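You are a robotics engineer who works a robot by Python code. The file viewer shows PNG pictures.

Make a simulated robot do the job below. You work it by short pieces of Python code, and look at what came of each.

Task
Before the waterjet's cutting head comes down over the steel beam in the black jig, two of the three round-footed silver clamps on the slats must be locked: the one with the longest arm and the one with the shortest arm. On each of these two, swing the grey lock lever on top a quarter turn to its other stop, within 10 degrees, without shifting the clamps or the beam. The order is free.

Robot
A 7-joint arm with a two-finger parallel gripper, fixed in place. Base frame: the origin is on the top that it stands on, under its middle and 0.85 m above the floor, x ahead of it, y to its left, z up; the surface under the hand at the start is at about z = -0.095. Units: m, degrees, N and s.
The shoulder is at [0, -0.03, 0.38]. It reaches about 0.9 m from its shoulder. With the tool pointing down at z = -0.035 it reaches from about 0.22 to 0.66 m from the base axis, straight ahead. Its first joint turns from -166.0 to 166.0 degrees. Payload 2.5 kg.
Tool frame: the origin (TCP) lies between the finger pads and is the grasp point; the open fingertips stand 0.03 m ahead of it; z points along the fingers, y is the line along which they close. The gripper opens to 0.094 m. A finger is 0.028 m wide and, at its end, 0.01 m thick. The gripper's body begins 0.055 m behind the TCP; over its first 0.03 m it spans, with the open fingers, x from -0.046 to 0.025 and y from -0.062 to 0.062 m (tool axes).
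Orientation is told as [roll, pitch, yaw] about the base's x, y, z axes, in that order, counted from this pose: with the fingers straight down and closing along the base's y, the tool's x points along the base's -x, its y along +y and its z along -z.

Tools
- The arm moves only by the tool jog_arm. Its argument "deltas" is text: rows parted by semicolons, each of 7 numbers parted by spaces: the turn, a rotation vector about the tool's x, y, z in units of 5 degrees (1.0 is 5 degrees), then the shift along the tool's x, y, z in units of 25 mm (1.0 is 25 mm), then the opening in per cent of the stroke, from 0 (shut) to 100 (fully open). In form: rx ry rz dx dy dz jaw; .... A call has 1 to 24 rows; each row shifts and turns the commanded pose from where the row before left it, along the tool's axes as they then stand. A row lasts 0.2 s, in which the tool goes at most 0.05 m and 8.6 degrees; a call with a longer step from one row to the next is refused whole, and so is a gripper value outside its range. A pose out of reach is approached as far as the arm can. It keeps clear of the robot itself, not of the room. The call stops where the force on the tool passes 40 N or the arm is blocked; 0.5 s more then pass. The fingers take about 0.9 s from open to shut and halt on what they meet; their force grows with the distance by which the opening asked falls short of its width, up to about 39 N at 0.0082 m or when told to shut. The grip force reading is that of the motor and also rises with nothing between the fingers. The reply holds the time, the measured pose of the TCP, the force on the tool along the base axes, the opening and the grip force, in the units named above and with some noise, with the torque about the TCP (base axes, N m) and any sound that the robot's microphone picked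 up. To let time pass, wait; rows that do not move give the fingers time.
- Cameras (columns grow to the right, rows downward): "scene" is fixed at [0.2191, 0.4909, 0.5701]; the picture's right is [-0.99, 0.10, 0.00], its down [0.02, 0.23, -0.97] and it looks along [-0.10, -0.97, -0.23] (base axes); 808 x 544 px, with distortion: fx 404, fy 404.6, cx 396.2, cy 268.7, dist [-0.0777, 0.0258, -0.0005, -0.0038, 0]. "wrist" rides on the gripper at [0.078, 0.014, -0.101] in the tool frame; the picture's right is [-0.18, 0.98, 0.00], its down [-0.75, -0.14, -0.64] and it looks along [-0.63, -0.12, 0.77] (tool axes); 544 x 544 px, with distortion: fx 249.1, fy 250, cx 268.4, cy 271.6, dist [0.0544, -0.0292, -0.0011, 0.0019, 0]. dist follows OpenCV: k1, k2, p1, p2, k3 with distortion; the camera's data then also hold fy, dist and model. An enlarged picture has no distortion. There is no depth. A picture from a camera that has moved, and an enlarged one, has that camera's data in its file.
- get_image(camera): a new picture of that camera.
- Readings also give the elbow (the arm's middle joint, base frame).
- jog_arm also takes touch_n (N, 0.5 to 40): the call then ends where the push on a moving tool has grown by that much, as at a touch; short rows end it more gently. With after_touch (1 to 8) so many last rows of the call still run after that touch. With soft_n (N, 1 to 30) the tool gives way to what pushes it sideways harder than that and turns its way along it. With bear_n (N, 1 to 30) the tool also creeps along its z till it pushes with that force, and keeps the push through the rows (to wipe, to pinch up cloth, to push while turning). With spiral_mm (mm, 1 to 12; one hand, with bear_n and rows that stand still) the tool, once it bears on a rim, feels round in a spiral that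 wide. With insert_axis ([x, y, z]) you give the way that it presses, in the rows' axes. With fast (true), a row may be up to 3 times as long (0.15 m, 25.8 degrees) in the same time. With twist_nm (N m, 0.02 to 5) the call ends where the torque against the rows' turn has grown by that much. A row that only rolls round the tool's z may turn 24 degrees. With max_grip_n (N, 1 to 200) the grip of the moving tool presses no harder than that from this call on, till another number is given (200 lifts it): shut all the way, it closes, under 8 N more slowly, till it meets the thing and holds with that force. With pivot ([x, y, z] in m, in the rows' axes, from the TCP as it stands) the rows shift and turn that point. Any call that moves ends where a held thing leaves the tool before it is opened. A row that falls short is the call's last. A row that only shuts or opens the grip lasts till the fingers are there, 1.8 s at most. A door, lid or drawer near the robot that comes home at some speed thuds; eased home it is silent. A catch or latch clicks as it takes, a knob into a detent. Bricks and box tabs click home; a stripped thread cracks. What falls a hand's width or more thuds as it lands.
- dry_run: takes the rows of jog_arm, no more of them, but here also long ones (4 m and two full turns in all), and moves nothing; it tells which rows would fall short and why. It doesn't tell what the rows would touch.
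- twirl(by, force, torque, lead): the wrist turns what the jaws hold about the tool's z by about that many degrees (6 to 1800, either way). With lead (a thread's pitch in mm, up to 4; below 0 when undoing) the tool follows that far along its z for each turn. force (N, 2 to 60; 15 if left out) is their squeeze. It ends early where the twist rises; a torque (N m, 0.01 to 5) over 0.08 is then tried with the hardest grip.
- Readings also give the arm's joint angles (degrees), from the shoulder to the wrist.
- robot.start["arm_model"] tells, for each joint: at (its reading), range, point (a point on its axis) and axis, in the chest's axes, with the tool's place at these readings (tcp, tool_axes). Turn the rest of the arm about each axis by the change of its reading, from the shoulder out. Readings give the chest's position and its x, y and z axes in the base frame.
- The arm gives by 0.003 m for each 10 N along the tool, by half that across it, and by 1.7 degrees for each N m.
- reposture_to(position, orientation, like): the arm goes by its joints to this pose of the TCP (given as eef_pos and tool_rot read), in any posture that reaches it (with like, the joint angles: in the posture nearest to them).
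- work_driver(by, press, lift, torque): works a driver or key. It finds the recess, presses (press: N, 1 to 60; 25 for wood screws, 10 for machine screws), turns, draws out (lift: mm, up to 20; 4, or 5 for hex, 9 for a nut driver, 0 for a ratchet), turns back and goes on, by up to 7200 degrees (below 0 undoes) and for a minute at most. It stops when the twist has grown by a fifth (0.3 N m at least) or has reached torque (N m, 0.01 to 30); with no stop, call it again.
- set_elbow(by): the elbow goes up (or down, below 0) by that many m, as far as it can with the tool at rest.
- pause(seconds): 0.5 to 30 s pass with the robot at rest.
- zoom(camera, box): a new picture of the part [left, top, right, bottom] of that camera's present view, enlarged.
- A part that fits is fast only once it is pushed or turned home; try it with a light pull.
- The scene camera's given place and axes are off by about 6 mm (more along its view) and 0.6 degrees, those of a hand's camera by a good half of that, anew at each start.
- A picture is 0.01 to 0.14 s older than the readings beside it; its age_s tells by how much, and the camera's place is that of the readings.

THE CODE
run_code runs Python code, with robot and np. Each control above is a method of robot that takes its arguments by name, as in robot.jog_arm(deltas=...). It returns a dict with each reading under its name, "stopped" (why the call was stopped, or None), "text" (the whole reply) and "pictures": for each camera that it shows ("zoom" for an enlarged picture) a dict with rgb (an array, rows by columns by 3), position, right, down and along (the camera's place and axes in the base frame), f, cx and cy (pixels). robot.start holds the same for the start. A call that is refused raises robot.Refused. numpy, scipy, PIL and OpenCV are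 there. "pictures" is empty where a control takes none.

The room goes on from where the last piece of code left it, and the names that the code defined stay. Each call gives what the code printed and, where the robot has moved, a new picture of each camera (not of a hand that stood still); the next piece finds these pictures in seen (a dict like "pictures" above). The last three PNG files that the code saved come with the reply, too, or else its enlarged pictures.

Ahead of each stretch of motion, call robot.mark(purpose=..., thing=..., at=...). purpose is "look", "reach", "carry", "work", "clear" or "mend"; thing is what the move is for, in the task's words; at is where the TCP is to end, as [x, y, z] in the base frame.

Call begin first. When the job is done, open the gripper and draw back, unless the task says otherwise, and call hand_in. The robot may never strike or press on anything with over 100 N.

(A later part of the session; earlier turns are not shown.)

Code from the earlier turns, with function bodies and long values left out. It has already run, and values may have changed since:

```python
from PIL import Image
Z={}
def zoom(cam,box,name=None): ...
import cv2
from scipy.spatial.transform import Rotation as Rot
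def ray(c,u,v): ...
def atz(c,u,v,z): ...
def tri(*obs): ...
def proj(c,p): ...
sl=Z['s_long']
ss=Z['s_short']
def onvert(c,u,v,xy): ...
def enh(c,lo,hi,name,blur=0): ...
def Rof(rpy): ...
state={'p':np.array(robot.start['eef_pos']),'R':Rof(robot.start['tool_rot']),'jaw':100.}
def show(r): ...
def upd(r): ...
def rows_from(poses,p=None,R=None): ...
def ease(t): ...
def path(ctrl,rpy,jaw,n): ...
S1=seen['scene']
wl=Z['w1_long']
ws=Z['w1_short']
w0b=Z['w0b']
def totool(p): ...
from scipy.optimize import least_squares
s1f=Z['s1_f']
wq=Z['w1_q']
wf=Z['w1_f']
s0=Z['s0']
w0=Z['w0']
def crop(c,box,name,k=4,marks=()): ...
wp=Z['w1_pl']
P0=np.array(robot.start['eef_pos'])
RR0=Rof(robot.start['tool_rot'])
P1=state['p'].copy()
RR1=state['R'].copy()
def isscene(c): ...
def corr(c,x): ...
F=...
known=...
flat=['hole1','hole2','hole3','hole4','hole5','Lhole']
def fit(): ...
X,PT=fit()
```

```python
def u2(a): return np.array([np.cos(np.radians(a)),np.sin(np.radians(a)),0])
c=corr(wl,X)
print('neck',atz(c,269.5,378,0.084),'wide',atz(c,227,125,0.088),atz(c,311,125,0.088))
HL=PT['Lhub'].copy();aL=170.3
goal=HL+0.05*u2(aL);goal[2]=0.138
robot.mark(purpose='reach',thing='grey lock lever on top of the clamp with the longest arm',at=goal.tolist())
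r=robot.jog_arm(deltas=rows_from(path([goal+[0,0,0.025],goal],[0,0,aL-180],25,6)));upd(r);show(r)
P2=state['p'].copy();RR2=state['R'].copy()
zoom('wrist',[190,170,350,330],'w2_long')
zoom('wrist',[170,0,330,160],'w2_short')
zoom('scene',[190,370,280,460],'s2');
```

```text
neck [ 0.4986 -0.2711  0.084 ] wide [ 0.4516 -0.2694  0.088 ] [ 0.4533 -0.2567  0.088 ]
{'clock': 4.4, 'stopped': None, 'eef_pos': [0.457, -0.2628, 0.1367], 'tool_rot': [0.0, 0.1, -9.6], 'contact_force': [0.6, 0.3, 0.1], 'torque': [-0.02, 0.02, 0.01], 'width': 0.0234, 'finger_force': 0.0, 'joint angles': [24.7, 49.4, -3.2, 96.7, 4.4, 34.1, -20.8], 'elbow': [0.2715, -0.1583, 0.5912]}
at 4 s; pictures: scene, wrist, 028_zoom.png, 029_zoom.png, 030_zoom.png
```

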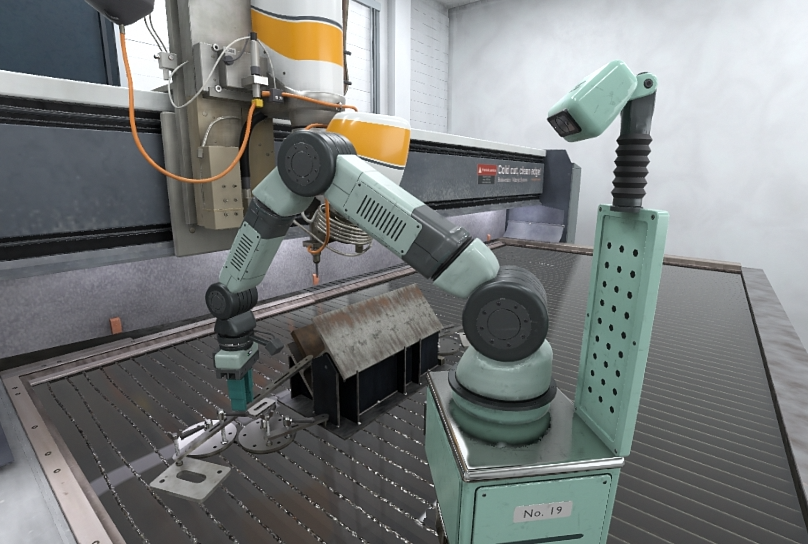

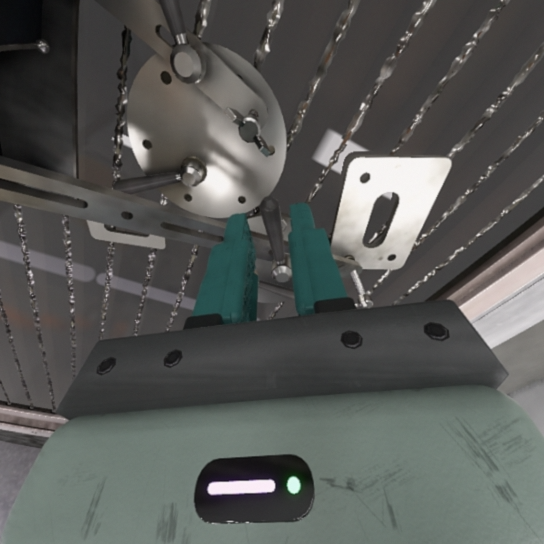

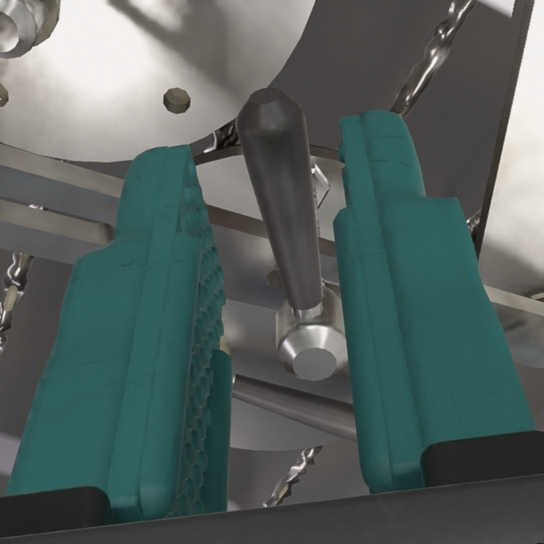

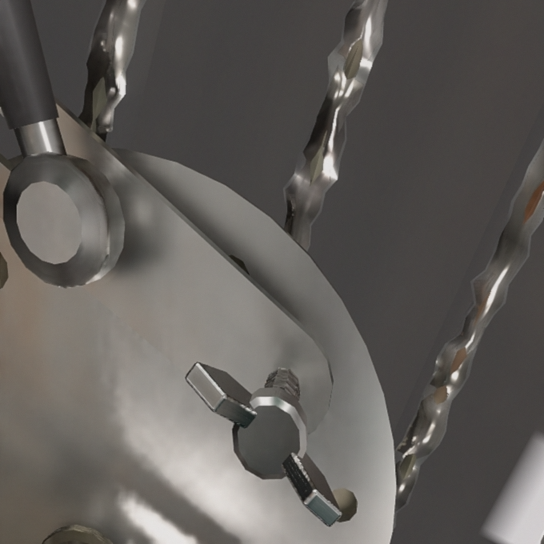

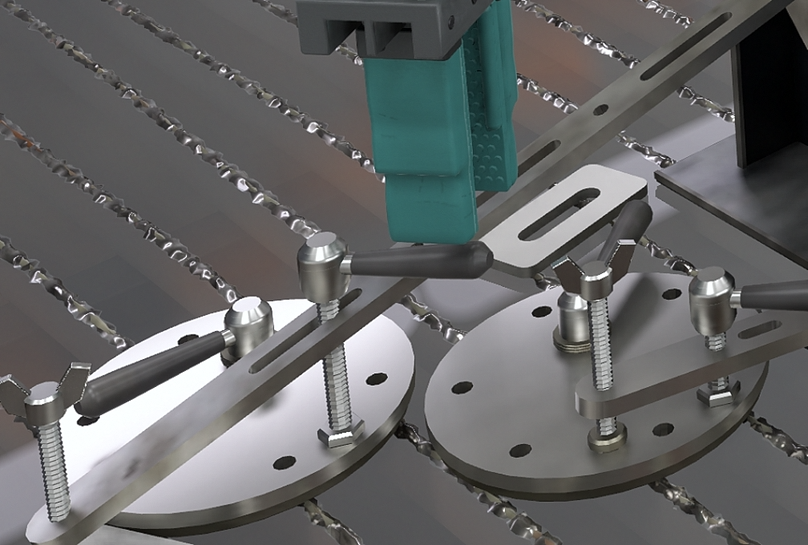

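```python
w2=Z['w2_long'];w2s=Z['w2_short'];s2=Z['s2']
F['Lhub'].append((w2,314,364));F['Lend'].append((w2,265,96));F['hole1'].append((w2,177,100.5))
F['Shub'].append((w2s,48.5,223));F['Swing'].append((w2s,269,442))
known.append((s2,430,243,P2+RR2@[0,0.0117+0.0092,0.0292],0.001))
X,PT=fit()
c=corr(w2,X)
print('neck',atz(c,308,311,0.084),'wide',atz(c,237,130,0.088),atz(c,305,121,0.088))
print(totool(PT['Lhub']),totool(PT['Lend']))
zoom('wrist',[100,0,300,230],'w2_shortall');zoom('wrist',[0,0,272,400],'w2_left')
enh(Z['w2_left'],20,140,'e1.png')
```

```text
cost 36.16825623539435 scene [ 0.0008  0.0012 -0.0191] [ 0.1547  0.0572 -0.282 ] wrist [-0.0013  0.0004  0.0044] [-0.5478  0.0341 -0.042 ]
Lhub [ 0.508  -0.2724  0.0928] [0.0008 0.0012 0.0013] [0.0002, 0.0002, 0.0009, 0.001]
Lend [ 0.447  -0.262   0.0881] [0.0008 0.0012 0.0014] [0.0009, 0.0016, 0.0008, 0.0012]
Shub [ 0.374  -0.2819  0.0644] [0.0008 0.001  0.0011] [0.0002, 0.0009, 0.001]
Swing [ 0.4103 -0.2593  0.0823] [0.0007 0.0011 0.0014] [0.0006, 0.0008, 0.001, 0.001]
Slow [ 0.4332 -0.3259  0.0316] [0.0008 0.0009 0.0013] [0.0004, 0.0004]
hole1 [ 0.4718 -0.2975  0.0111] [0.0008 0.0008 0.0012] [0.0003, 0.0, 0.001, 0.001]
hole2 [ 0.4411 -0.2583  0.011 ] [0.0008 0.0008 0.0011] [0.0001, 0.0001, 0.0001]
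Lhole [ 0.5245 -0.2599  0.0111] [0.0009 0.0008 0.0011] [0.0001, 0.0001, 0.0002]
hole3 [ 0.4032 -0.3513  0.011 ] [0.0008 0.0009 0.0012] [0.0001, 0.0001]
hole4 [ 0.453  -0.3444  0.0109] [0.0008 0.0008 0.0012] [0.0001, 0.0001, 0.0001]
hole5 [ 0.3912 -0.2652  0.011 ] [0.0008 0.001  0.0012] [0.0001, 0.0001]
plate [ 0.4934 -0.1865  0.0068] [0.0009 0.0008 0.0011] [0.0002, 0.0003, 0.0002]
Llow [ 0.5584 -0.3275  0.0327] [0.0012 0.0023 0.0022] [0.0001, 0.0001]
armhole1 [ 0.4236 -0.3426  0.0996] [0.0008 0.0011 0.0012] [0.0001, 0.0001]
armhole2 [ 0.3644 -0.3906  0.1261] [0.0008 0.0015 0.0014] [0.0, 0.0]
armhole0 [ 0.4829 -0.2943  0.0734] [0.0008 0.0009 0.0012] [0.0001, 0.0001]
jigweld [ 0.3277 -0.3817  0.0066] [0.0009 0.0011 0.0015] [0.0003, 0.0003]
[ 0.0019 -0.0009]
[ 0.0007 -0.0003]
[-0.0002  0.001 ]
[ 0.0012 -0.0007]
[ 0.0002 -0.0003]
[ 0.0004 -0.0002]
neck [ 0.4997 -0.2697  0.084 ] wide [ 0.4514 -0.2678  0.088 ] [ 0.4541 -0.2554  0.088 ]
[-0.0519 -0.001   0.0438] [ 0.0099 -0.0009  0.0486]
at 4 s; pictures: e1.png
```

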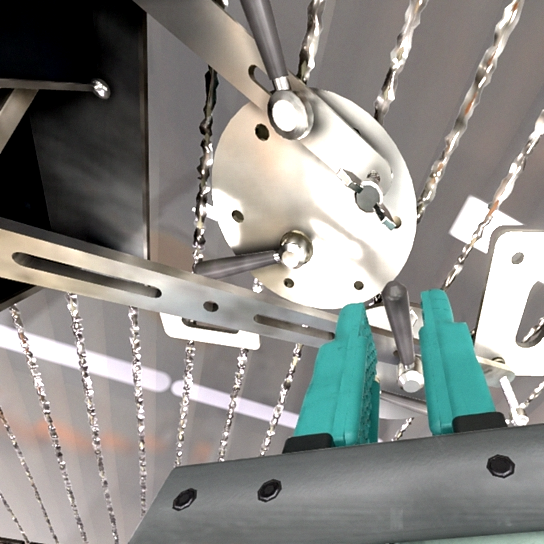

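```python
goal=state['p']+[0,0,-0.027]
robot.mark(purpose='reach',thing='grey lock lever on top of the clamp with the longest arm',at=goal.tolist())
dz=[0.004,0.005,0.005,0.005,0.005,0.003]
r=robot.jog_arm(deltas='; '.join('0 0 0 0 0 %.4f 25'%(d/0.025) for d in dz),touch_n=4);upd(r);show(r)
if not r['stopped']:
    PIV=[-0.0515,0,0]
    HLc=state['p']+state['R']@PIV
    end=HLc+0.0515*u2(aL-90)
    robot.mark(purpose='work',thing='grey lock lever on top of the clamp with the longest arm',at=end.tolist())
    def swing(steps,jaw,piv,**k):
        r=robot.jog_arm(deltas='; '.join('0 0 %.4f 0 0 0 %.1f'%(a/5,jaw) for a in steps),pivot=piv,**k);upd(r);print(r['text']);return r
    r=swing([0.5,0.6,0.7,0.8,0.8,0.8,0.9,0.9,1.0],17.5,PIV,touch_n=3.5)
    zoom('wrist',[190,170,350,330],'w3_long');zoom('scene',[190,370,280,460],'s3');
```

```text
{'clock': 6.0, 'stopped': None, 'eef_pos': [0.458, -0.2623, 0.1099], 'tool_rot': [0.0, 0.1, -9.5], 'contact_force': [0.6, 1.2, -0.2], 'torque': [0.05, -0.03, -0.02], 'width': 0.0234, 'finger_force': 0.1, 'joint angles': [24.9, 52.7, -2.9, 95.8, 4.5, 31.7, -21.0], 'elbow': [0.2812, -0.1638, 0.5688]}
clock: 8.1
eef_pos: [0.4603, -0.257, 0.1106]
tool_rot: [-0.2, 0.1, -16.3]
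contact_force: [-0.2, -1.1, -0.3]
torque: [-0.01, 0.02, -0.02]
width: 0.0162
finger_force: 0.8
joint angles: [22.9, 52.5, -4.7, 96.2, 6.8, 31.6, -15.3]
elbow: [0.2888, -0.1539, 0.5734]
joints allow a turn about the tool's z of: [230.0, -210.0]
chest position: [0.001, 0.0001, 0.3804]
chest axes: [[1.0, 0.0, 0.0], [0.0, 1.0, 0.0], [0.0, 0.0, 1.0]]
at 8 s; pictures: scene, wrist, 036_zoom.png, 037_zoom.png
```

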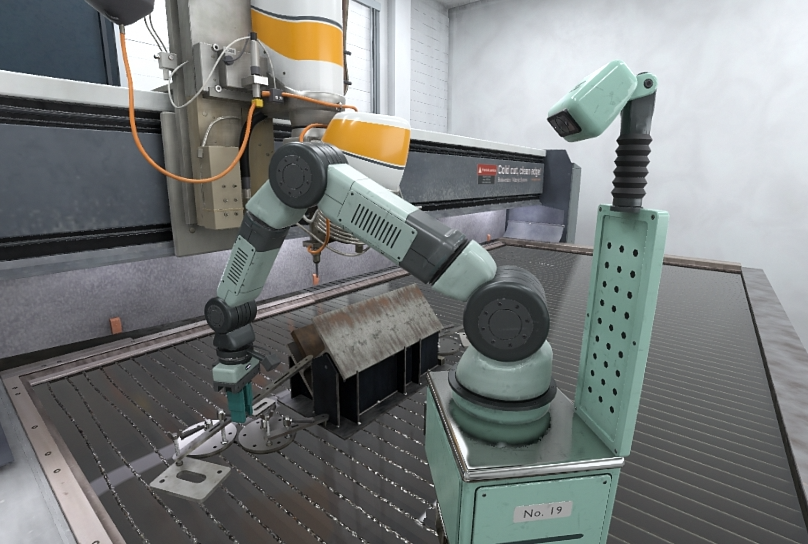

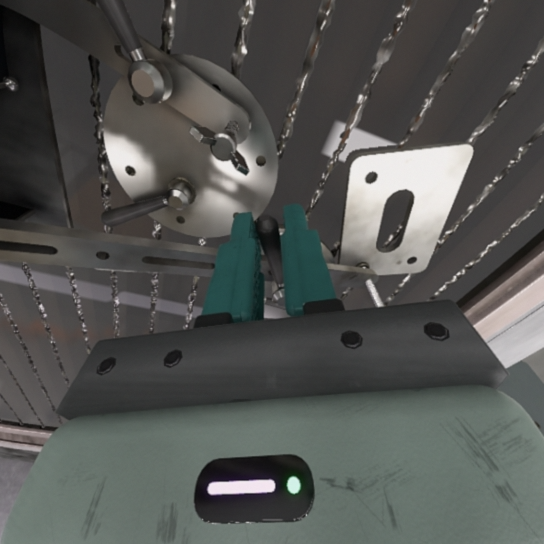

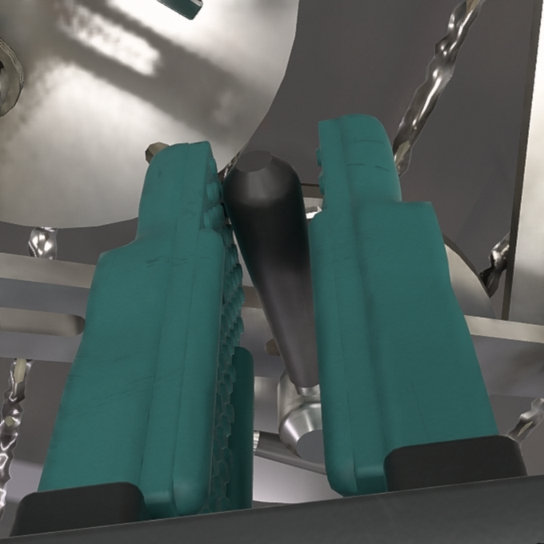

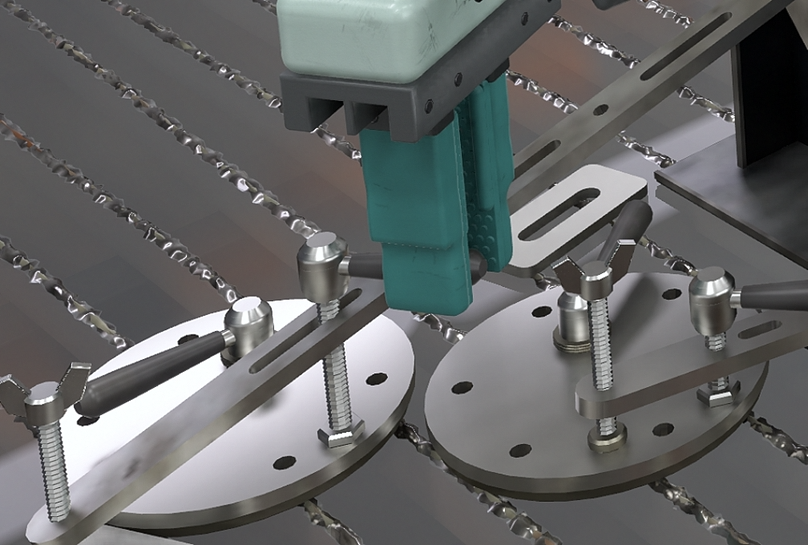

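```python
st=[2,4]+[5.3]*13+[3.5,2,1.2,0.9,0.8,0.7,0.6,0.6,0.5]
print(len(st),sum(st)+7)
r=swing(st,17.5,PIV,touch_n=3.5)
zoom('wrist',[190,170,350,330],'w4_long');zoom('scene',[190,370,280,460],'s4');
```

```text
24 92.7
clock: 13.3
eef_pos: [0.518, -0.2214, 0.1104]
tool_rot: [-0.3, 0.0, -101.1]
contact_force: [-0.5, 1.6, 0.2]
torque: [0.01, 0.04, 0.01]
width: 0.0162
finger_force: 0.6
joint angles: [4.2, 59.6, -25.2, 86.0, 33.2, 42.2, 57.6]
elbow: [0.3303, -0.0702, 0.5335]
joints allow a turn about the tool's z of: [130.0, -290.0]
chest position: [0.001, 0.0001, 0.3804]
chest axes: [[1.0, 0.0, 0.0], [0.0, 1.0, 0.0], [0.0, 0.0, 1.0]]
stopped in row 24: the force on the tool changed by as much as was asked; the commanded pose now lies on the row's line, as far along as the tool got
at 13 s; pictures: scene, wrist, 040_zoom.png, 041_zoom.png
```

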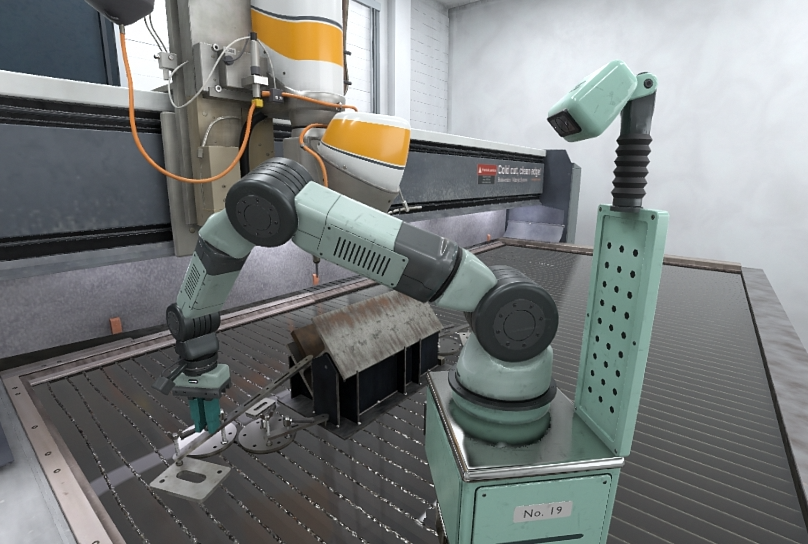

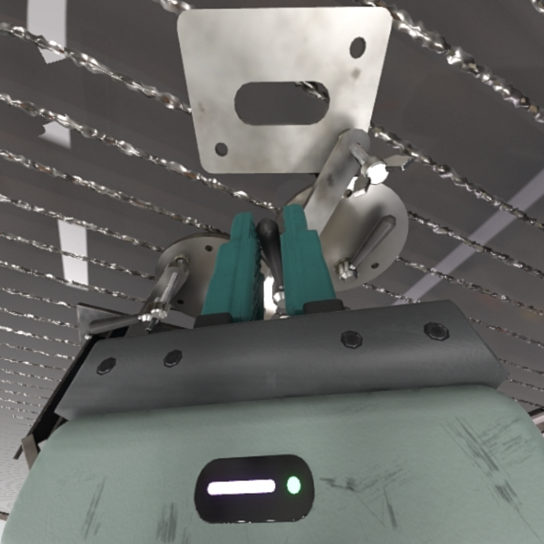

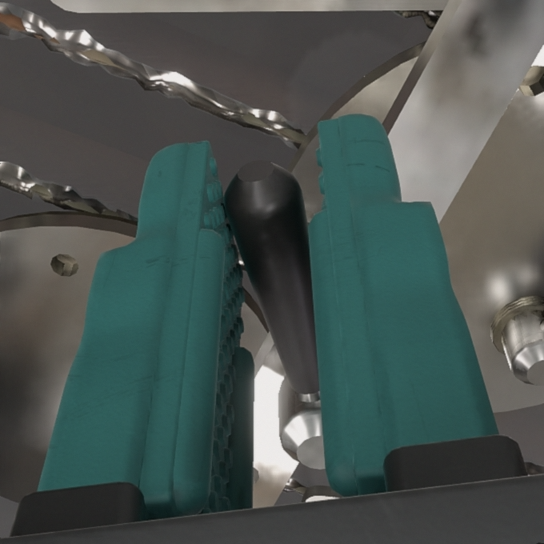

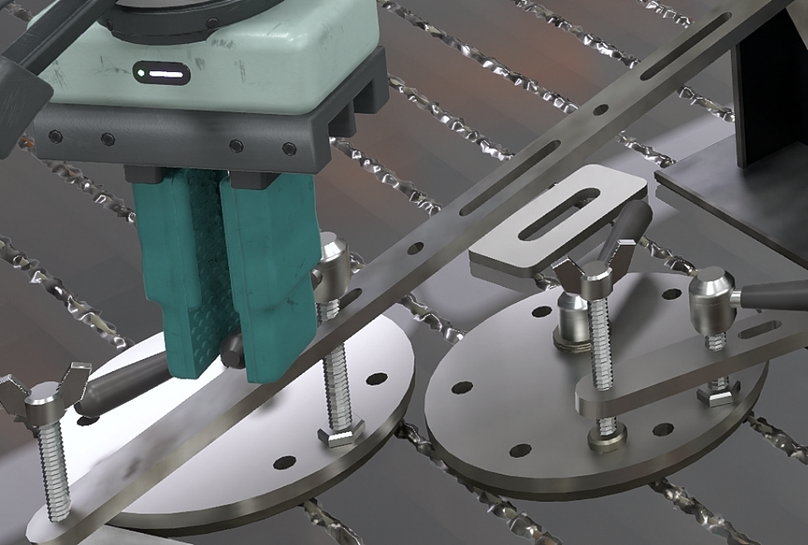

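```python
s4=Z['s4']
pe=atz(corr(s4,X),229,355,PT['Lend'][2]);print('long lever end now',pe,np.degrees(np.arctan2(*(pe-PT['Lhub'])[1::-1])))
HS=PT['Shub'].copy()
pe=atz(corr(ss,X),583,237,HS[2]-0.0047);print('short end',pe,np.linalg.norm((pe-HS)[:2]),np.degrees(np.arctan2(*(pe-HS)[1::-1])))
c=corr(w2s,X);h=atz(c,48.5,223,HS[2]);
c1=corr(ws,X);h1=atz(c1,232.5,211,HS[2]);e1=atz(c1,224,2,HS[2]-0.0075);print(h,h1,e1,np.degrees(np.arctan2(*(e1-h1)[1::-1])))
j=zoom('scene',[275,300,385,440],'s_jig2')
Image.fromarray(j['rgb']).save('c1.png');print(j['rgb'].shape)
Image.fromarray(Z['w2_shortall']['rgb']).save('c2.png')
a=zoom('wrist',[0,0,420,420],'w4_all');enh(a,40,130,'c3.png',0.8)
```

```text
long lever end now [ 0.5195 -0.2123  0.0881] 79.19158795877065
short end [ 0.312  -0.2699  0.0597] 0.06307188882204373 169.0033458903192
[ 0.3743 -0.2807  0.0644] [ 0.3739 -0.2826  0.0644] [ 0.3465 -0.2774  0.0569] 169.4274284598889
(545, 808, 3)
at 13 s; pictures: c1.png, c2.png, c3.png
```

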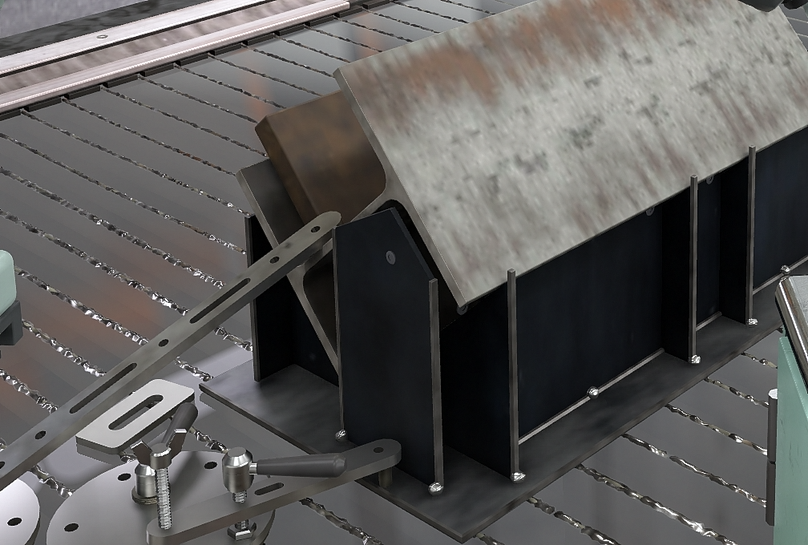

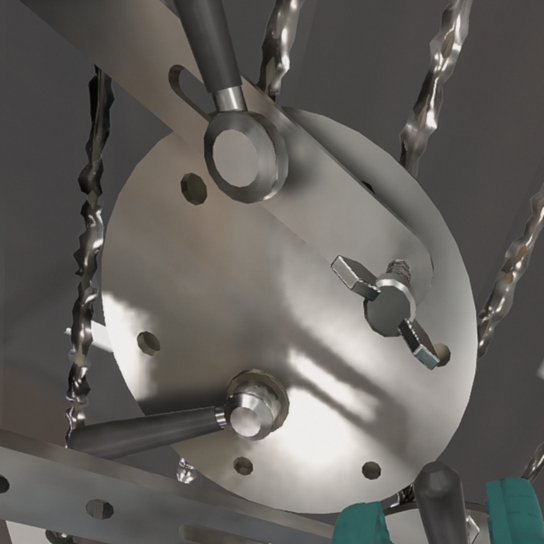

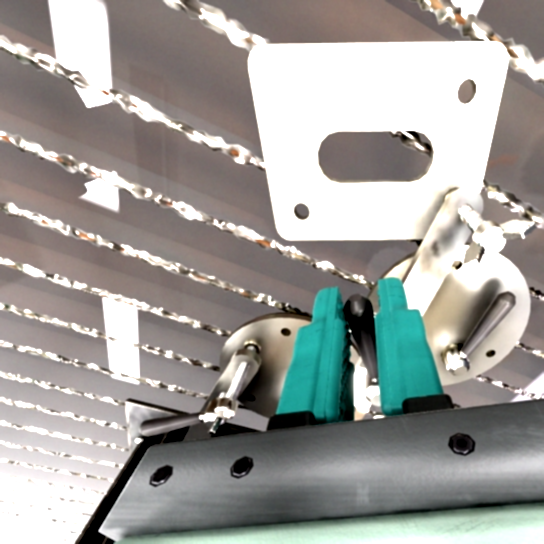

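```python
cj=corr(j,X)
A=atz(cj,340,434,0.0066);B=atz(cj,436,487,0.0066);print(A,B,atz(cj,258,381,0.005))
t=(B-A);t[2]=0;t/=np.linalg.norm(t);n=np.array([t[1],-t[0],0]);print(t,n,n@A)
def onplane(c,u,v,off=0):
    o,d=ray(c,u,v);return o+d*((n@A+off-n@o)/(n@d))
plate=[onplane(cj,*uv) for uv in [(340,434),(336,229),(394,208),(433,280),(436,487)]]
beam=[onplane(cj,*uv,-0.008) for uv in [(462,306),(336,73),(237,174)]]
print(np.array(plate));print(np.array(beam))
cw=corr(w2s,X)
wa=tri((cw,197,378),(corr(ss,X),333,186));wb=tri((cw,326,513),(corr(ss,X),266,206));print(wa,wb)
print('arm tip',onplane(cj,338,215,0.002))
# obstacle points
OB={}
def seg(a,b,k=25): return np.linspace(a,b,k)
OB['plate']=np.vstack([seg(p*[1,1,0],p) for p in np.vstack([seg(plate[1],plate[2],10),seg(plate[2],plate[3],10)])])+0.003*n
OB['beam']=np.vstack([seg(p,p-0.3*n) for p in seg(beam[0],beam[1],40)])
Wc=PT['Swing']
OB['wing']=np.vstack([seg(Wc,wa[0],6),seg(Wc,wb[0],6)]+[seg(Wc+0.0065*u2(a),Wc+0.0065*u2(a)-[0,0,0.05],10) for a in range(0,360,30)])
dl=PT['armhole2']-PT['armhole0'];dl/=np.linalg.norm(dl)
OB['longarm']=np.vstack([seg(PT['armhole0']-0.13*dl,PT['armhole0']+0.2*dl,60)+s*u2(129) for s in(-0.011,0.011)])
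OB['longlever']=seg(PT['Lhub'],PT['Lhub']+0.063*u2(79.5))+[0,0,0.002]
def boxes(w): return {'body':([-0.046,-0.062,-0.085],[0.025,0.062,-0.055]),'body2':([-0.05,-0.062,-0.125],[0.04,0.062,-0.085]),'wrist':([-0.055,-0.055,-0.26],[0.055,0.055,-0.125]),
 'cam':([0.055,-0.012,-0.14],[0.115,0.04,-0.085]),'tip':([-0.014,-w/2-0.01,0.005],[0.014,w/2+0.01,0.03]),'fing':([-0.016,-w/2-0.018,-0.055],[0.016,w/2+0.018,0.007])}
def clear(p,R,w):
    out={}
    for k,P in OB.items():
        q=(P-p)@R;best=(9,'')
        for b,(lo,hi) in boxes(w).items():
            d=np.linalg.norm(np.maximum(0,np.maximum(np.array(lo)-q,q-np.array(hi))),axis=1).min()
            best=min(best,(round(float(d)*1000),b)) if best[1] else (round(float(d)*1000),b)
        out[k]=best
    return out
def lever_pose(H,a,lean,r=0.051,back=0,depth=0.022):
    R=Rot.from_rotvec(u2(a)*np.radians(lean)).as_matrix()@Rof([0,0,a-180])
    g=H+r*u2(a)-[0,0,0.005]
    return g-R[:,2]*(depth+back),R
aS=169.3
for lean in(0,10,15):
    p,R=lever_pose(HS,aS,lean);print(lean,p,R[:,2],clear(p,R,0.024))
for d in (10,20,30,45,60,75,92):
    p,R=lever_pose(HS,aS-d,0);print(d,clear(p,R,0.016))
p,R=lever_pose(HS,aS-92,0);print(clear(p,R,0.024))
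```

```text
[ 0.3286 -0.3841  0.0066] [ 0.2658 -0.3223  0.0066] [ 0.3902 -0.4554  0.005 ]
[-0.7127  0.7015  0.    ] [0.7015 0.7127 0.    ] -0.043236304543126096
[[ 0.3286 -0.3841  0.0066]
 [ 0.3248 -0.3804  0.1498]
 [ 0.2862 -0.3424  0.1797]
 [ 0.2636 -0.3202  0.1439]
 [ 0.2658 -0.3223  0.0066]]
[[ 0.2472 -0.3152  0.1291]
 [ 0.3214 -0.3883  0.2481]
 [ 0.3971 -0.4628  0.1528]]
(array([ 0.3988, -0.2635,  0.0904]), [0.0005, 0.0005]) (array([ 0.421 , -0.2526,  0.0908]), [0.0006, 0.0006])
arm tip [ 0.3226 -0.3754  0.1613]
0 [ 0.3238 -0.2725  0.0814] [ 0.  0. -1.] {'plate': (4, 'body2'), 'beam': (12, 'body2'), 'wing': (53, 'body'), 'longarm': (36, 'body'), 'longlever': (141, 'body')}
10 [ 0.3246 -0.2687  0.081 ] [-0.0322 -0.1706 -0.9848] {'plate': (20, 'body'), 'beam': (32, 'body'), 'wing': (50, 'body'), 'longarm': (51, 'body'), 'longlever': (138, 'body')}
15 [ 0.3249 -0.2669  0.0806] [-0.0481 -0.2543 -0.9659] {'plate': (26, 'body'), 'beam': (38, 'body'), 'wing': (49, 'body'), 'longarm': (58, 'body'), 'longlever': (137, 'body')}
10 {'plate': (14, 'body'), 'beam': (25, 'body'), 'wing': (51, 'body'), 'longarm': (44, 'body'), 'longlever': (131, 'body')}
20 {'plate': (24, 'body'), 'beam': (34, 'body'), 'wing': (47, 'fing'), 'longarm': (53, 'body'), 'longlever': (121, 'body')}
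30 {'plate': (36, 'body'), 'beam': (46, 'body'), 'wing': (42, 'fing'), 'longarm': (63, 'body'), 'longlever': (111, 'body')}
45 {'plate': (41, 'body2'), 'beam': (52, 'body2'), 'wing': (34, 'fing'), 'longarm': (79, 'body'), 'longlever': (99, 'body')}
60 {'plate': (46, 'body2'), 'beam': (57, 'body2'), 'wing': (24, 'fing'), 'longarm': (74, 'body'), 'longlever': (89, 'body')}
75 {'plate': (56, 'body2'), 'beam': (67, 'body2'), 'wing': (13, 'fing'), 'longarm': (63, 'body'), 'longlever': (84, 'body')}
92 {'plate': (72, 'body2'), 'beam': (82, 'body2'), 'wing': (0, 'fing'), 'longarm': (53, 'body'), 'longlever': (77, 'body')}
{'plate': (72, 'body2'), 'beam': (82, 'body2'), 'wing': (0, 'fing'), 'longarm': (53, 'body'), 'longlever': (77, 'body')}
at 13 s; pictures: none, as the robot has not moved
```

```python
RS=0.060
def leanof(d): return 13*(1-ease(min(1,max(0,(d-10)/55))))
for d in (0,10,20,30,45,60,75,85,92,94):
    p,R=lever_pose(HS,aS-d,leanof(d),RS);print(d,round(leanof(d),1),clear(p,R,0.0235 if d in(0,92) else 0.016))
pg,Rg=lever_pose(HS,aS,13,RS,back=0.028)
def bez(P,t):
    Q=list(P)
    while len(Q)>1:Q=[a*(1-t)+b*t for a,b in zip(Q,Q[1:])]
    return Q[0]
p0=state['p'];Rn=state['R']
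C=[p0,p0+[0,0,0.045],p0+[0,0,0.06],p0+[-0.02,0,0.07],pg-Rg[:,2]*0.07+[0.02,0.01,0],pg-Rg[:,2]*0.04,pg]
rv=Rot.from_matrix(Rn.T@Rg).as_rotvec()
N=20;ps=[(p0,Rn,25)]
for i in range(1,N+1):
    t=0.5*ease(i/N)+0.5*i/N;s_=ease(np.clip((i-4)/(N-4),0,1))
    ps.append((bez(C,t),Rn@Rot.from_rotvec(rv*s_).as_matrix(),25))
for p,R,_ in ps: print(p,clear(p,R,0.0235))
rows=rows_from(ps)
print(max(np.linalg.norm([float(x) for x in r_.split()[:3]])*5 for r_ in rows.split(';')))
print(robot.dry_run(deltas=rows)['text'])
```

```text
0 13.0 {'plate': (19, 'body'), 'beam': (30, 'body'), 'wing': (54, 'body'), 'longarm': (60, 'body'), 'longlever': (146, 'body')}
10 13.0 {'plate': (29, 'body'), 'beam': (40, 'body'), 'wing': (51, 'body'), 'longarm': (66, 'body'), 'longlever': (133, 'body')}
20 12.0 {'plate': (42, 'body'), 'beam': (51, 'body'), 'wing': (48, 'body'), 'longarm': (72, 'body'), 'longlever': (120, 'body')}
30 9.2 {'plate': (49, 'body'), 'beam': (60, 'body'), 'wing': (46, 'body'), 'longarm': (77, 'body'), 'longlever': (110, 'body')}
45 3.8 {'plate': (49, 'body'), 'beam': (61, 'body2'), 'wing': (42, 'fing'), 'longarm': (88, 'body'), 'longlever': (100, 'body')}
60 0.3 {'plate': (51, 'body2'), 'beam': (62, 'body2'), 'wing': (32, 'fing'), 'longarm': (81, 'body'), 'longlever': (93, 'body')}
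75 0.0 {'plate': (63, 'body2'), 'beam': (73, 'body2'), 'wing': (20, 'fing'), 'longarm': (69, 'body'), 'longlever': (85, 'body')}
85 0.0 {'plate': (73, 'body2'), 'beam': (83, 'body2'), 'wing': (13, 'fing'), 'longarm': (62, 'body'), 'longlever': (82, 'body')}
92 0.0 {'plate': (80, 'body2'), 'beam': (90, 'body2'), 'wing': (8, 'fing'), 'longarm': (58, 'body'), 'longlever': (77, 'body')}
94 0.0 {'plate': (82, 'body2'), 'beam': (92, 'body2'), 'wing': (7, 'fing'), 'longarm': (56, 'body'), 'longlever': (75, 'body')}
[ 0.518  -0.2214  0.1104] {'plate': (174, 'body'), 'beam': (181, 'body2'), 'wing': (69, 'fing'), 'longarm': (30, 'tip'), 'longlever': (0, 'tip')}
[ 0.518  -0.2214  0.1176] {'plate': (175, 'body'), 'beam': (181, 'body2'), 'wing': (71, 'fing'), 'longarm': (36, 'tip'), 'longlever': (0, 'tip')}
[ 0.5179 -0.2214  0.1256] {'plate': (175, 'body'), 'beam': (181, 'body2'), 'wing': (73, 'fing'), 'longarm': (44, 'tip'), 'longlever': (1, 'tip')}
[ 0.5174 -0.2214  0.1338] {'plate': (176, 'body'), 'beam': (181, 'body2'), 'wing': (76, 'tip'), 'longarm': (51, 'tip'), 'longlever': (9, 'tip')}
[ 0.5162 -0.2215  0.1419] {'plate': (177, 'body'), 'beam': (180, 'body2'), 'wing': (77, 'tip'), 'longarm': (58, 'tip'), 'longlever': (17, 'tip')}
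[ 0.5134 -0.2216  0.1494] {'plate': (176, 'body'), 'beam': (178, 'body2'), 'wing': (77, 'tip'), 'longarm': (65, 'tip'), 'longlever': (25, 'tip')}
[ 0.5082 -0.222   0.1561] {'plate': (174, 'body'), 'beam': (173, 'body2'), 'wing': (75, 'tip'), 'longarm': (71, 'tip'), 'longlever': (31, 'tip')}
[ 0.4995 -0.2227  0.1617] {'plate': (169, 'body'), 'beam': (167, 'body2'), 'wing': (71, 'tip'), 'longarm': (75, 'tip'), 'longlever': (36, 'tip')}
[ 0.4867 -0.2238  0.1659] {'plate': (161, 'body'), 'beam': (157, 'body2'), 'wing': (65, 'tip'), 'longarm': (78, 'tip'), 'longlever': (41, 'tip')}
[ 0.4694 -0.2255  0.1685] {'plate': (150, 'body'), 'beam': (146, 'body'), 'wing': (57, 'tip'), 'longarm': (80, 'tip'), 'longlever': (49, 'tip')}
[ 0.4482 -0.2278  0.1694] {'plate': (138, 'body'), 'beam': (132, 'body'), 'wing': (52, 'tip'), 'longarm': (82, 'tip'), 'longlever': (61, 'tip')}
[ 0.4244 -0.2308  0.1684] {'plate': (124, 'body'), 'beam': (116, 'body'), 'wing': (49, 'tip'), 'longarm': (84, 'tip'), 'longlever': (78, 'tip')}
[ 0.4    -0.2343  0.1654] {'plate': (108, 'body'), 'beam': (102, 'body'), 'wing': (45, 'tip'), 'longarm': (87, 'tip'), 'longlever': (98, 'tip')}
[ 0.3768 -0.2382  0.1607] {'plate': (92, 'body'), 'beam': (90, 'body'), 'wing': (44, 'tip'), 'longarm': (89, 'tip'), 'longlever': (117, 'tip')}
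[ 0.3569 -0.2423  0.1544] {'plate': (78, 'body'), 'beam': (81, 'body'), 'wing': (44, 'tip'), 'longarm': (92, 'tip'), 'longlever': (134, 'body')}
[ 0.3412 -0.2464  0.1469] {'plate': (65, 'body'), 'beam': (72, 'body'), 'wing': (49, 'tip'), 'longarm': (93, 'tip'), 'longlever': (141, 'body')}
[ 0.3301 -0.2501  0.1386] {'plate': (55, 'body'), 'beam': (64, 'body'), 'wing': (56, 'tip'), 'longarm': (94, 'tip'), 'longlever': (147, 'body')}
[ 0.3231 -0.2533  0.1302] {'plate': (48, 'body'), 'beam': (56, 'body'), 'wing': (61, 'tip'), 'longarm': (93, 'fing'), 'longlever': (151, 'body')}
[ 0.3193 -0.2561  0.122 ] {'plate': (41, 'body'), 'beam': (48, 'body'), 'wing': (65, 'tip'), 'longarm': (91, 'fing'), 'longlever': (154, 'body')}
[ 0.3177 -0.2582  0.1145] {'plate': (35, 'body'), 'beam': (43, 'body'), 'wing': (66, 'fing'), 'longarm': (86, 'body'), 'longlever': (154, 'body')}
[ 0.3171 -0.2598  0.1081] {'plate': (31, 'body'), 'beam': (39, 'body'), 'wing': (65, 'fing'), 'longarm': (81, 'body'), 'longlever': (153, 'body')}
8.886041371161852
every row is in reach
at 13 s; pictures: scene, wrist
```

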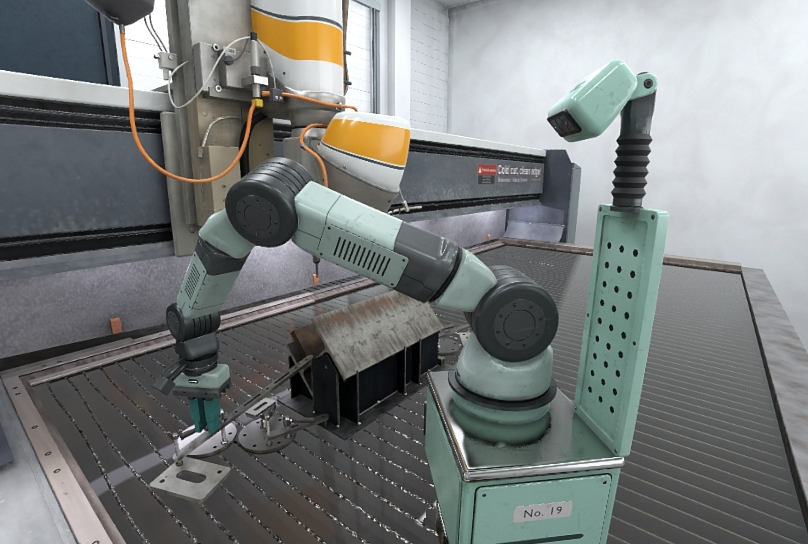

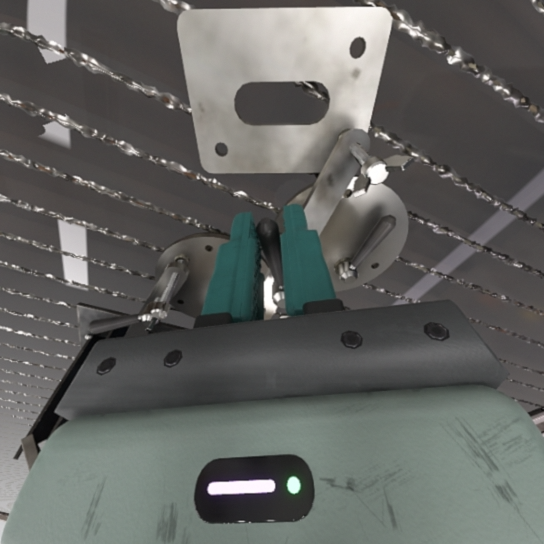

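```python
cS=corr(S1,X);cl=corr(Z['w2_left'],X)
for uv in [(140,140),(200,181),(243,140)]:
    o,d=ray(cS,*uv)
    for t_ in (0.8,1.0,1.2,1.4,1.6):
        p=o+d*t_;m=p*[1,1,-1]+[0,0,-0.02];print(uv,t_,p,proj(cl,m).round())
o,d=ray(cS,368,140)
for t_ in (0.7,0.9,1.1,1.3,1.5):
    p=o+d*t_;m=p*[1,1,-1]+[0,0,-0.02];print('yellow',t_,p,proj(cl,m).round(),proj(corr(Z['w4_all'],X),m).round())
print('rail',atz(cS,115,332,0.0),atz(cS,316,283,0.0),atz(cS,428,257,0.0))
def sat(c,name):
    a=cv2.GaussianBlur(c['rgb'].astype(np.float32),(0,0),1.5);g=a.mean(2,keepdims=True)
    Image.fromarray(np.clip((g-40)*2.5+(a-g)*9,0,255).astype(np.uint8)).save(name)
sat(Z['w2_left'],'c1.png');sat(Z['w4_all'],'c2.png')
```

```text
(140, 140) 0.8 [ 0.5684 -0.2082  0.6313] [431. 190.]
(140, 140) 1.0 [ 0.6554 -0.3877  0.6458] [375. 249.]
(140, 140) 1.2 [ 0.7425 -0.5672  0.6603] [331. 296.]
(140, 140) 1.4 [ 0.8295 -0.7467  0.6747] [296. 333.]
(140, 140) 1.6 [ 0.9165 -0.9261  0.6892] [267. 364.]
(200, 181) 0.8 [ 0.49   -0.2433  0.5636] [407. 164.]
(200, 181) 1.0 [ 0.5574 -0.4316  0.5612] [341. 228.]
(200, 181) 1.2 [ 0.6248 -0.6199  0.5588] [287. 280.]
(200, 181) 1.4 [ 0.6923 -0.8082  0.5563] [243. 324.]
(200, 181) 1.6 [ 0.7597 -0.9965  0.5539] [205. 360.]
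(243, 140) 0.8 [ 0.4155 -0.2636  0.6352] [386. 124.]
(243, 140) 1.0 [ 0.4643 -0.4569  0.6507] [319. 183.]
(243, 140) 1.2 [ 0.5131 -0.6503  0.6662] [264. 230.]
(243, 140) 1.4 [ 0.5619 -0.8436  0.6817] [220. 269.]
(243, 140) 1.6 [ 0.6107 -1.0369  0.6971] [182. 301.]
yellow 0.7 [ 0.1942 -0.1874  0.6304] [382. -53.] [233. 184.]
yellow 0.9 [ 0.1867 -0.3866  0.6468] [280.   5.] [275. 256.]
yellow 1.1 [ 0.1793 -0.5858  0.6631] [194.  53.] [306. 310.]
yellow 1.3 [ 0.1718 -0.785   0.6794] [121.  94.] [330. 351.]
yellow 1.5 [ 0.1644 -0.9842  0.6957] [ 58. 129.] [349. 384.]
rail [ 1.1264 -0.9833  0.    ] [ 0.4298 -1.6432  0.    ] [-0.3077 -2.3006  0.    ]
at 13 s; pictures: c1.png, c2.png
```

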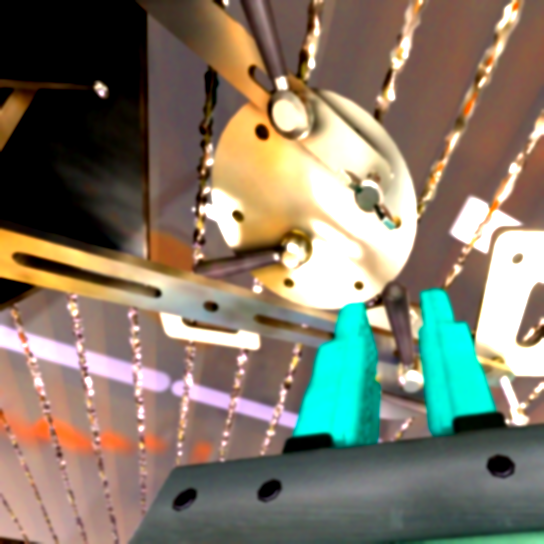

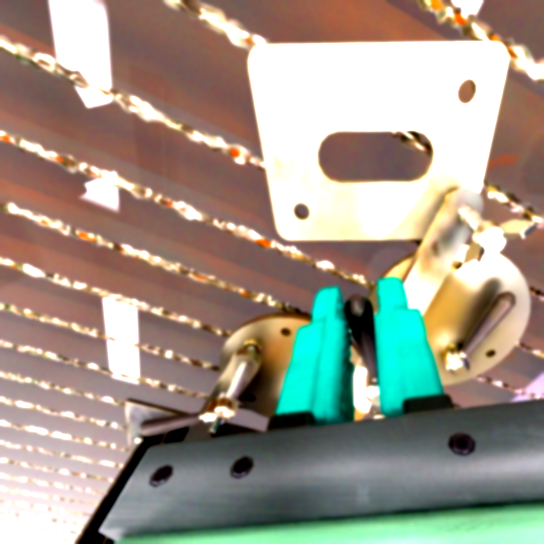

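```python
N=21;ps=[(p0,Rn,25)]
for i in range(1,N+1):
    t=0.5*ease(i/N)+0.5*i/N;u=np.clip((i-4)/(N-4),0,1);s_=0.85*ease(u)+0.15*u
    ps.append((bez(C,t),Rn@Rot.from_rotvec(rv*s_).as_matrix(),25))
robot.mark(purpose='reach',thing='grey lock lever on top of the clamp with the shortest arm',at=pg.tolist())
r=robot.jog_arm(deltas=rows_from(ps));upd(r);show(r)
P5=state['p'].copy();RR5=state['R'].copy();print(pg)
zoom('wrist',[190,170,350,330],'w5');zoom('scene',[190,350,340,460],'s5');
```

```text
{'clock': 18.3, 'stopped': None, 'eef_pos': [0.3163, -0.2567, 0.1074], 'tool_rot': [-12.9, -0.4, -11.2], 'contact_force': [-0.3, 0.2, 0.8], 'torque': [0.01, -0.01, 0.01], 'width': 0.0233, 'finger_force': 0.1, 'joint angles': [15.0, 44.9, -16.7, 126.6, -6.1, 5.9, -9.2], 'elbow': [0.2701, -0.1136, 0.6126]}
[ 0.3171 -0.2598  0.1081]
at 18 s; pictures: scene, wrist, 048_zoom.png, 049_zoom.png
```

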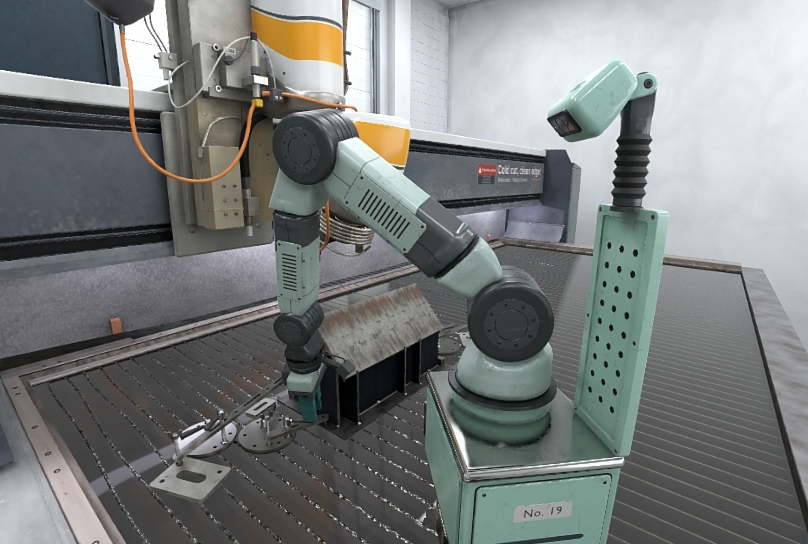

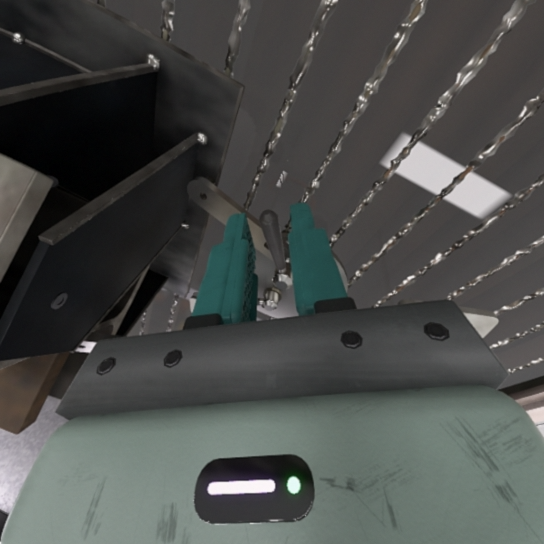

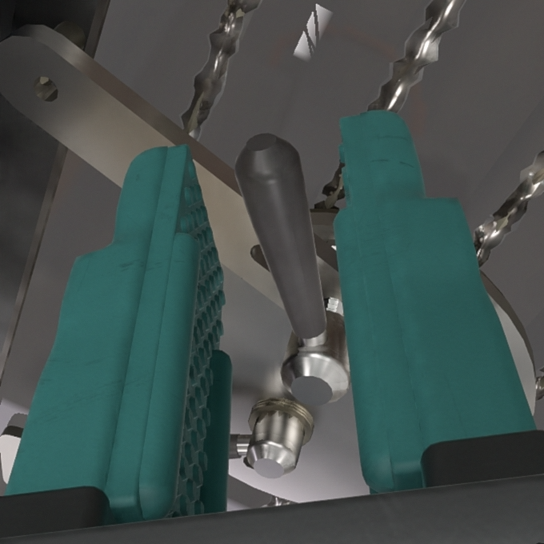

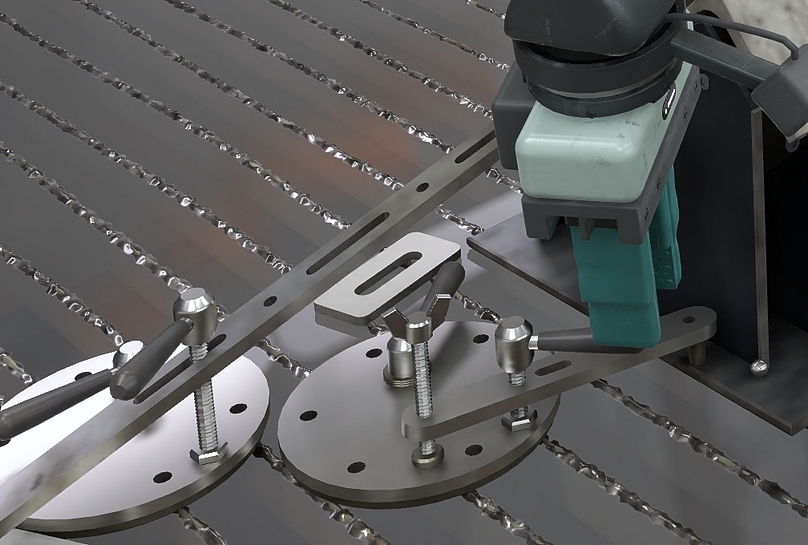

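```python
w5=Z['w5'];s5=Z['s5']
F['Shub'].append((w5,311,391));F['Send']=[(ss,581,237),(w5,262,142)];F['Slow'].append((w5,269,469))
F['tiphole']=[(ss,631,214),(w5,46,89)]
W5=seen['wrist'];F['weld2']=[(j,436,487),(W5,202,138.5)]
X,PT=fit()
c=corr(w5,X)
h=atz(c,311,391,PT['Shub'][2]);e=atz(c,262,142,PT['Shub'][2]-0.0047)
print(h,e,np.degrees(np.arctan2(*(e-h)[1::-1])),totool(h),totool(e))
for i in range(4):
    q=robot.get_image(camera='wrist');print(q.get('eef_pos'),q.get('tool_rot'),q['pictures']['wrist']['position'])
print(w5['position'],totool(w5['position']))
```

```text
cost 39.45060925582235 scene [ 0.0002  0.0019 -0.0179] [ 0.1579  0.0571 -0.247 ] wrist [-0.0012  0.0004  0.0052] [-0.5555 -0.017  -0.0627]
Lhub [ 0.5083 -0.2726  0.0927] [0.0008 0.0012 0.0013] [0.0002, 0.0003, 0.0009, 0.001]
Lend [ 0.4473 -0.2621  0.088 ] [0.0008 0.0012 0.0014] [0.0009, 0.0017, 0.0008, 0.0012]
Shub [ 0.3744 -0.2823  0.0638] [0.0007 0.0009 0.001 ] [0.0004, 0.0006, 0.0012, 0.0004]
Swing [ 0.4107 -0.2594  0.0822] [0.0007 0.0011 0.0014] [0.0006, 0.0008, 0.001, 0.001]
Slow [ 0.4335 -0.3246  0.0332] [0.0008 0.001  0.0013] [0.0004, 0.0008, 0.0004]
hole1 [ 0.4721 -0.2977  0.011 ] [0.0007 0.0008 0.0011] [0.0002, 0.0001, 0.0009, 0.001]
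hole2 [ 0.4415 -0.2584  0.011 ] [0.0007 0.0008 0.0011] [0.0001, 0.0001, 0.0001]
Lhole [ 0.5248 -0.2601  0.011 ] [0.0007 0.0007 0.0011] [0.0001, 0.0001, 0.0001]
hole3 [ 0.4036 -0.3513  0.0109] [0.0007 0.0009 0.0011] [0.0001, 0.0001]
hole4 [ 0.4533 -0.3445  0.0109] [0.0007 0.0008 0.0011] [0.0001, 0.0, 0.0001]
hole5 [ 0.3916 -0.2654  0.0109] [0.0007 0.001  0.0011] [0.0002, 0.0002]
plate [ 0.4937 -0.1868  0.0066] [0.0007 0.0007 0.0011] [0.0002, 0.0002, 0.0002]
Llow [ 0.5587 -0.3279  0.0324] [0.0012 0.0022 0.0022] [0.0, 0.0]
armhole1 [ 0.4239 -0.3426  0.0994] [0.0008 0.001  0.0012] [0.0001, 0.0001]
armhole2 [ 0.3648 -0.3906  0.1258] [0.0008 0.0014 0.0013] [0.0, 0.0]
armhole0 [ 0.4832 -0.2943  0.0733] [0.0007 0.0008 0.0012] [0.0001, 0.0001]
jigweld [ 0.3282 -0.3818  0.0064] [0.0008 0.0011 0.0014] [0.0003, 0.0003]
Send [ 0.3133 -0.2713  0.0585] [0.001  0.0015 0.0016] [0.0002, 0.0002]
tiphole [ 0.3003 -0.3293  0.0294] [0.0008 0.0014 0.0016] [0.0001, 0.0001]
weld2 [ 0.2663 -0.3186  0.0089] [0.0008 0.0013 0.0016] [0.0001, 0.0001]
[ 0.0021 -0.0011]
[ 0.0005 -0.0004]
[-0.0002  0.0008]
[ 0.0011 -0.0009]
[ 0.0003 -0.0005]
[ 0.0007 -0.0003]
[ 0.3741 -0.2822  0.0638] [ 0.3128 -0.2709  0.0591] 169.5484335406345 [-0.0613 -0.0037  0.046 ] [ 0.001  -0.0035  0.0503]
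None None [ 0.245  -0.2061  0.2027]
None None [ 0.245  -0.2061  0.2027]
None None [ 0.245  -0.2061  0.2027]
None None [ 0.245  -0.2061  0.2027]
[ 0.245  -0.2061  0.2027] [ 0.0791  0.0135 -0.1014]
at 18 s; pictures: none, as the robot has not moved
```

```python
HS=h.copy();aS=169.5
p1,R1=lever_pose(HS,aS,13,RS)
pa,_=lever_pose(HS,aS,13,RS,back=0.028)
off=state['p']-pa
ps=[]
for b,k in [(0.025,0.6),(0.021,0.25),(0.0165,0),(0.012,0),(0.007,0),(0.003,0),(0,0)]:
    ps.append((lever_pose(HS,aS,13,RS,back=b)[0]+off*k,R1,25))
robot.mark(purpose='reach',thing='grey lock lever on top of the clamp with the shortest arm',at=p1.tolist())
r=robot.jog_arm(deltas=rows_from(ps),touch_n=4);upd(r);show(r)
dS=0.
def swingS(steps,jaw=17.5,**k):
    global dS
    p_,R_=lever_pose(HS,aS-dS,leanof(dS),RS);ps=[]
    for a in steps:
        dS+=a;ps.append((*lever_pose(HS,aS-dS,leanof(dS),RS),jaw))
    r=robot.jog_arm(deltas=rows_from(ps,p_,R_),**k);upd(r);print(r['text']);return r
if not r['stopped']:
    robot.mark(purpose='work',thing='grey lock lever on top of the clamp with the shortest arm',at=lever_pose(HS,aS-91.5,0,RS)[0].tolist())
    r=swingS([0.4,0.5,0.6,0.7,0.7,0.8,0.8,0.9,1.0],touch_n=3.5)
zoom('wrist',[190,170,350,330],'w6');zoom('scene',[190,350,340,460],'s6');
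```

```text
{'clock': 20.0, 'stopped': None, 'eef_pos': [0.3172, -0.2673, 0.0799], 'tool_rot': [-13.0, 0.0, -10.8], 'contact_force': [-0.2, 0.0, 0.4], 'torque': [0.0, 0.01, -0.01], 'width': 0.0233, 'finger_force': 0.1, 'joint angles': [16.8, 49.6, -15.9, 124.2, -6.5, 3.6, -9.7], 'elbow': [0.2867, -0.129, 0.5881]}
clock: 22.2
eef_pos: [0.3191, -0.2612, 0.0799]
tool_rot: [-13.2, 0.1, -17.0]
contact_force: [-0.2, -1.2, 0.6]
torque: [-0.03, 0.05, -0.01]
width: 0.0166
finger_force: 0.4
joint angles: [15.0, 49.9, -16.6, 123.6, -2.9, 5.6, -5.8]
elbow: [0.291, -0.1178, 0.5888]
joints allow a turn about the tool's z of: [250.0, -230.0]
chest position: [0.001, 0.0001, 0.3804]
chest axes: [[1.0, 0.0, 0.0], [0.0, 1.0, 0.0], [0.0, 0.0, 1.0]]
at 22 s; pictures: scene, wrist, 057_zoom.png, 058_zoom.png
```

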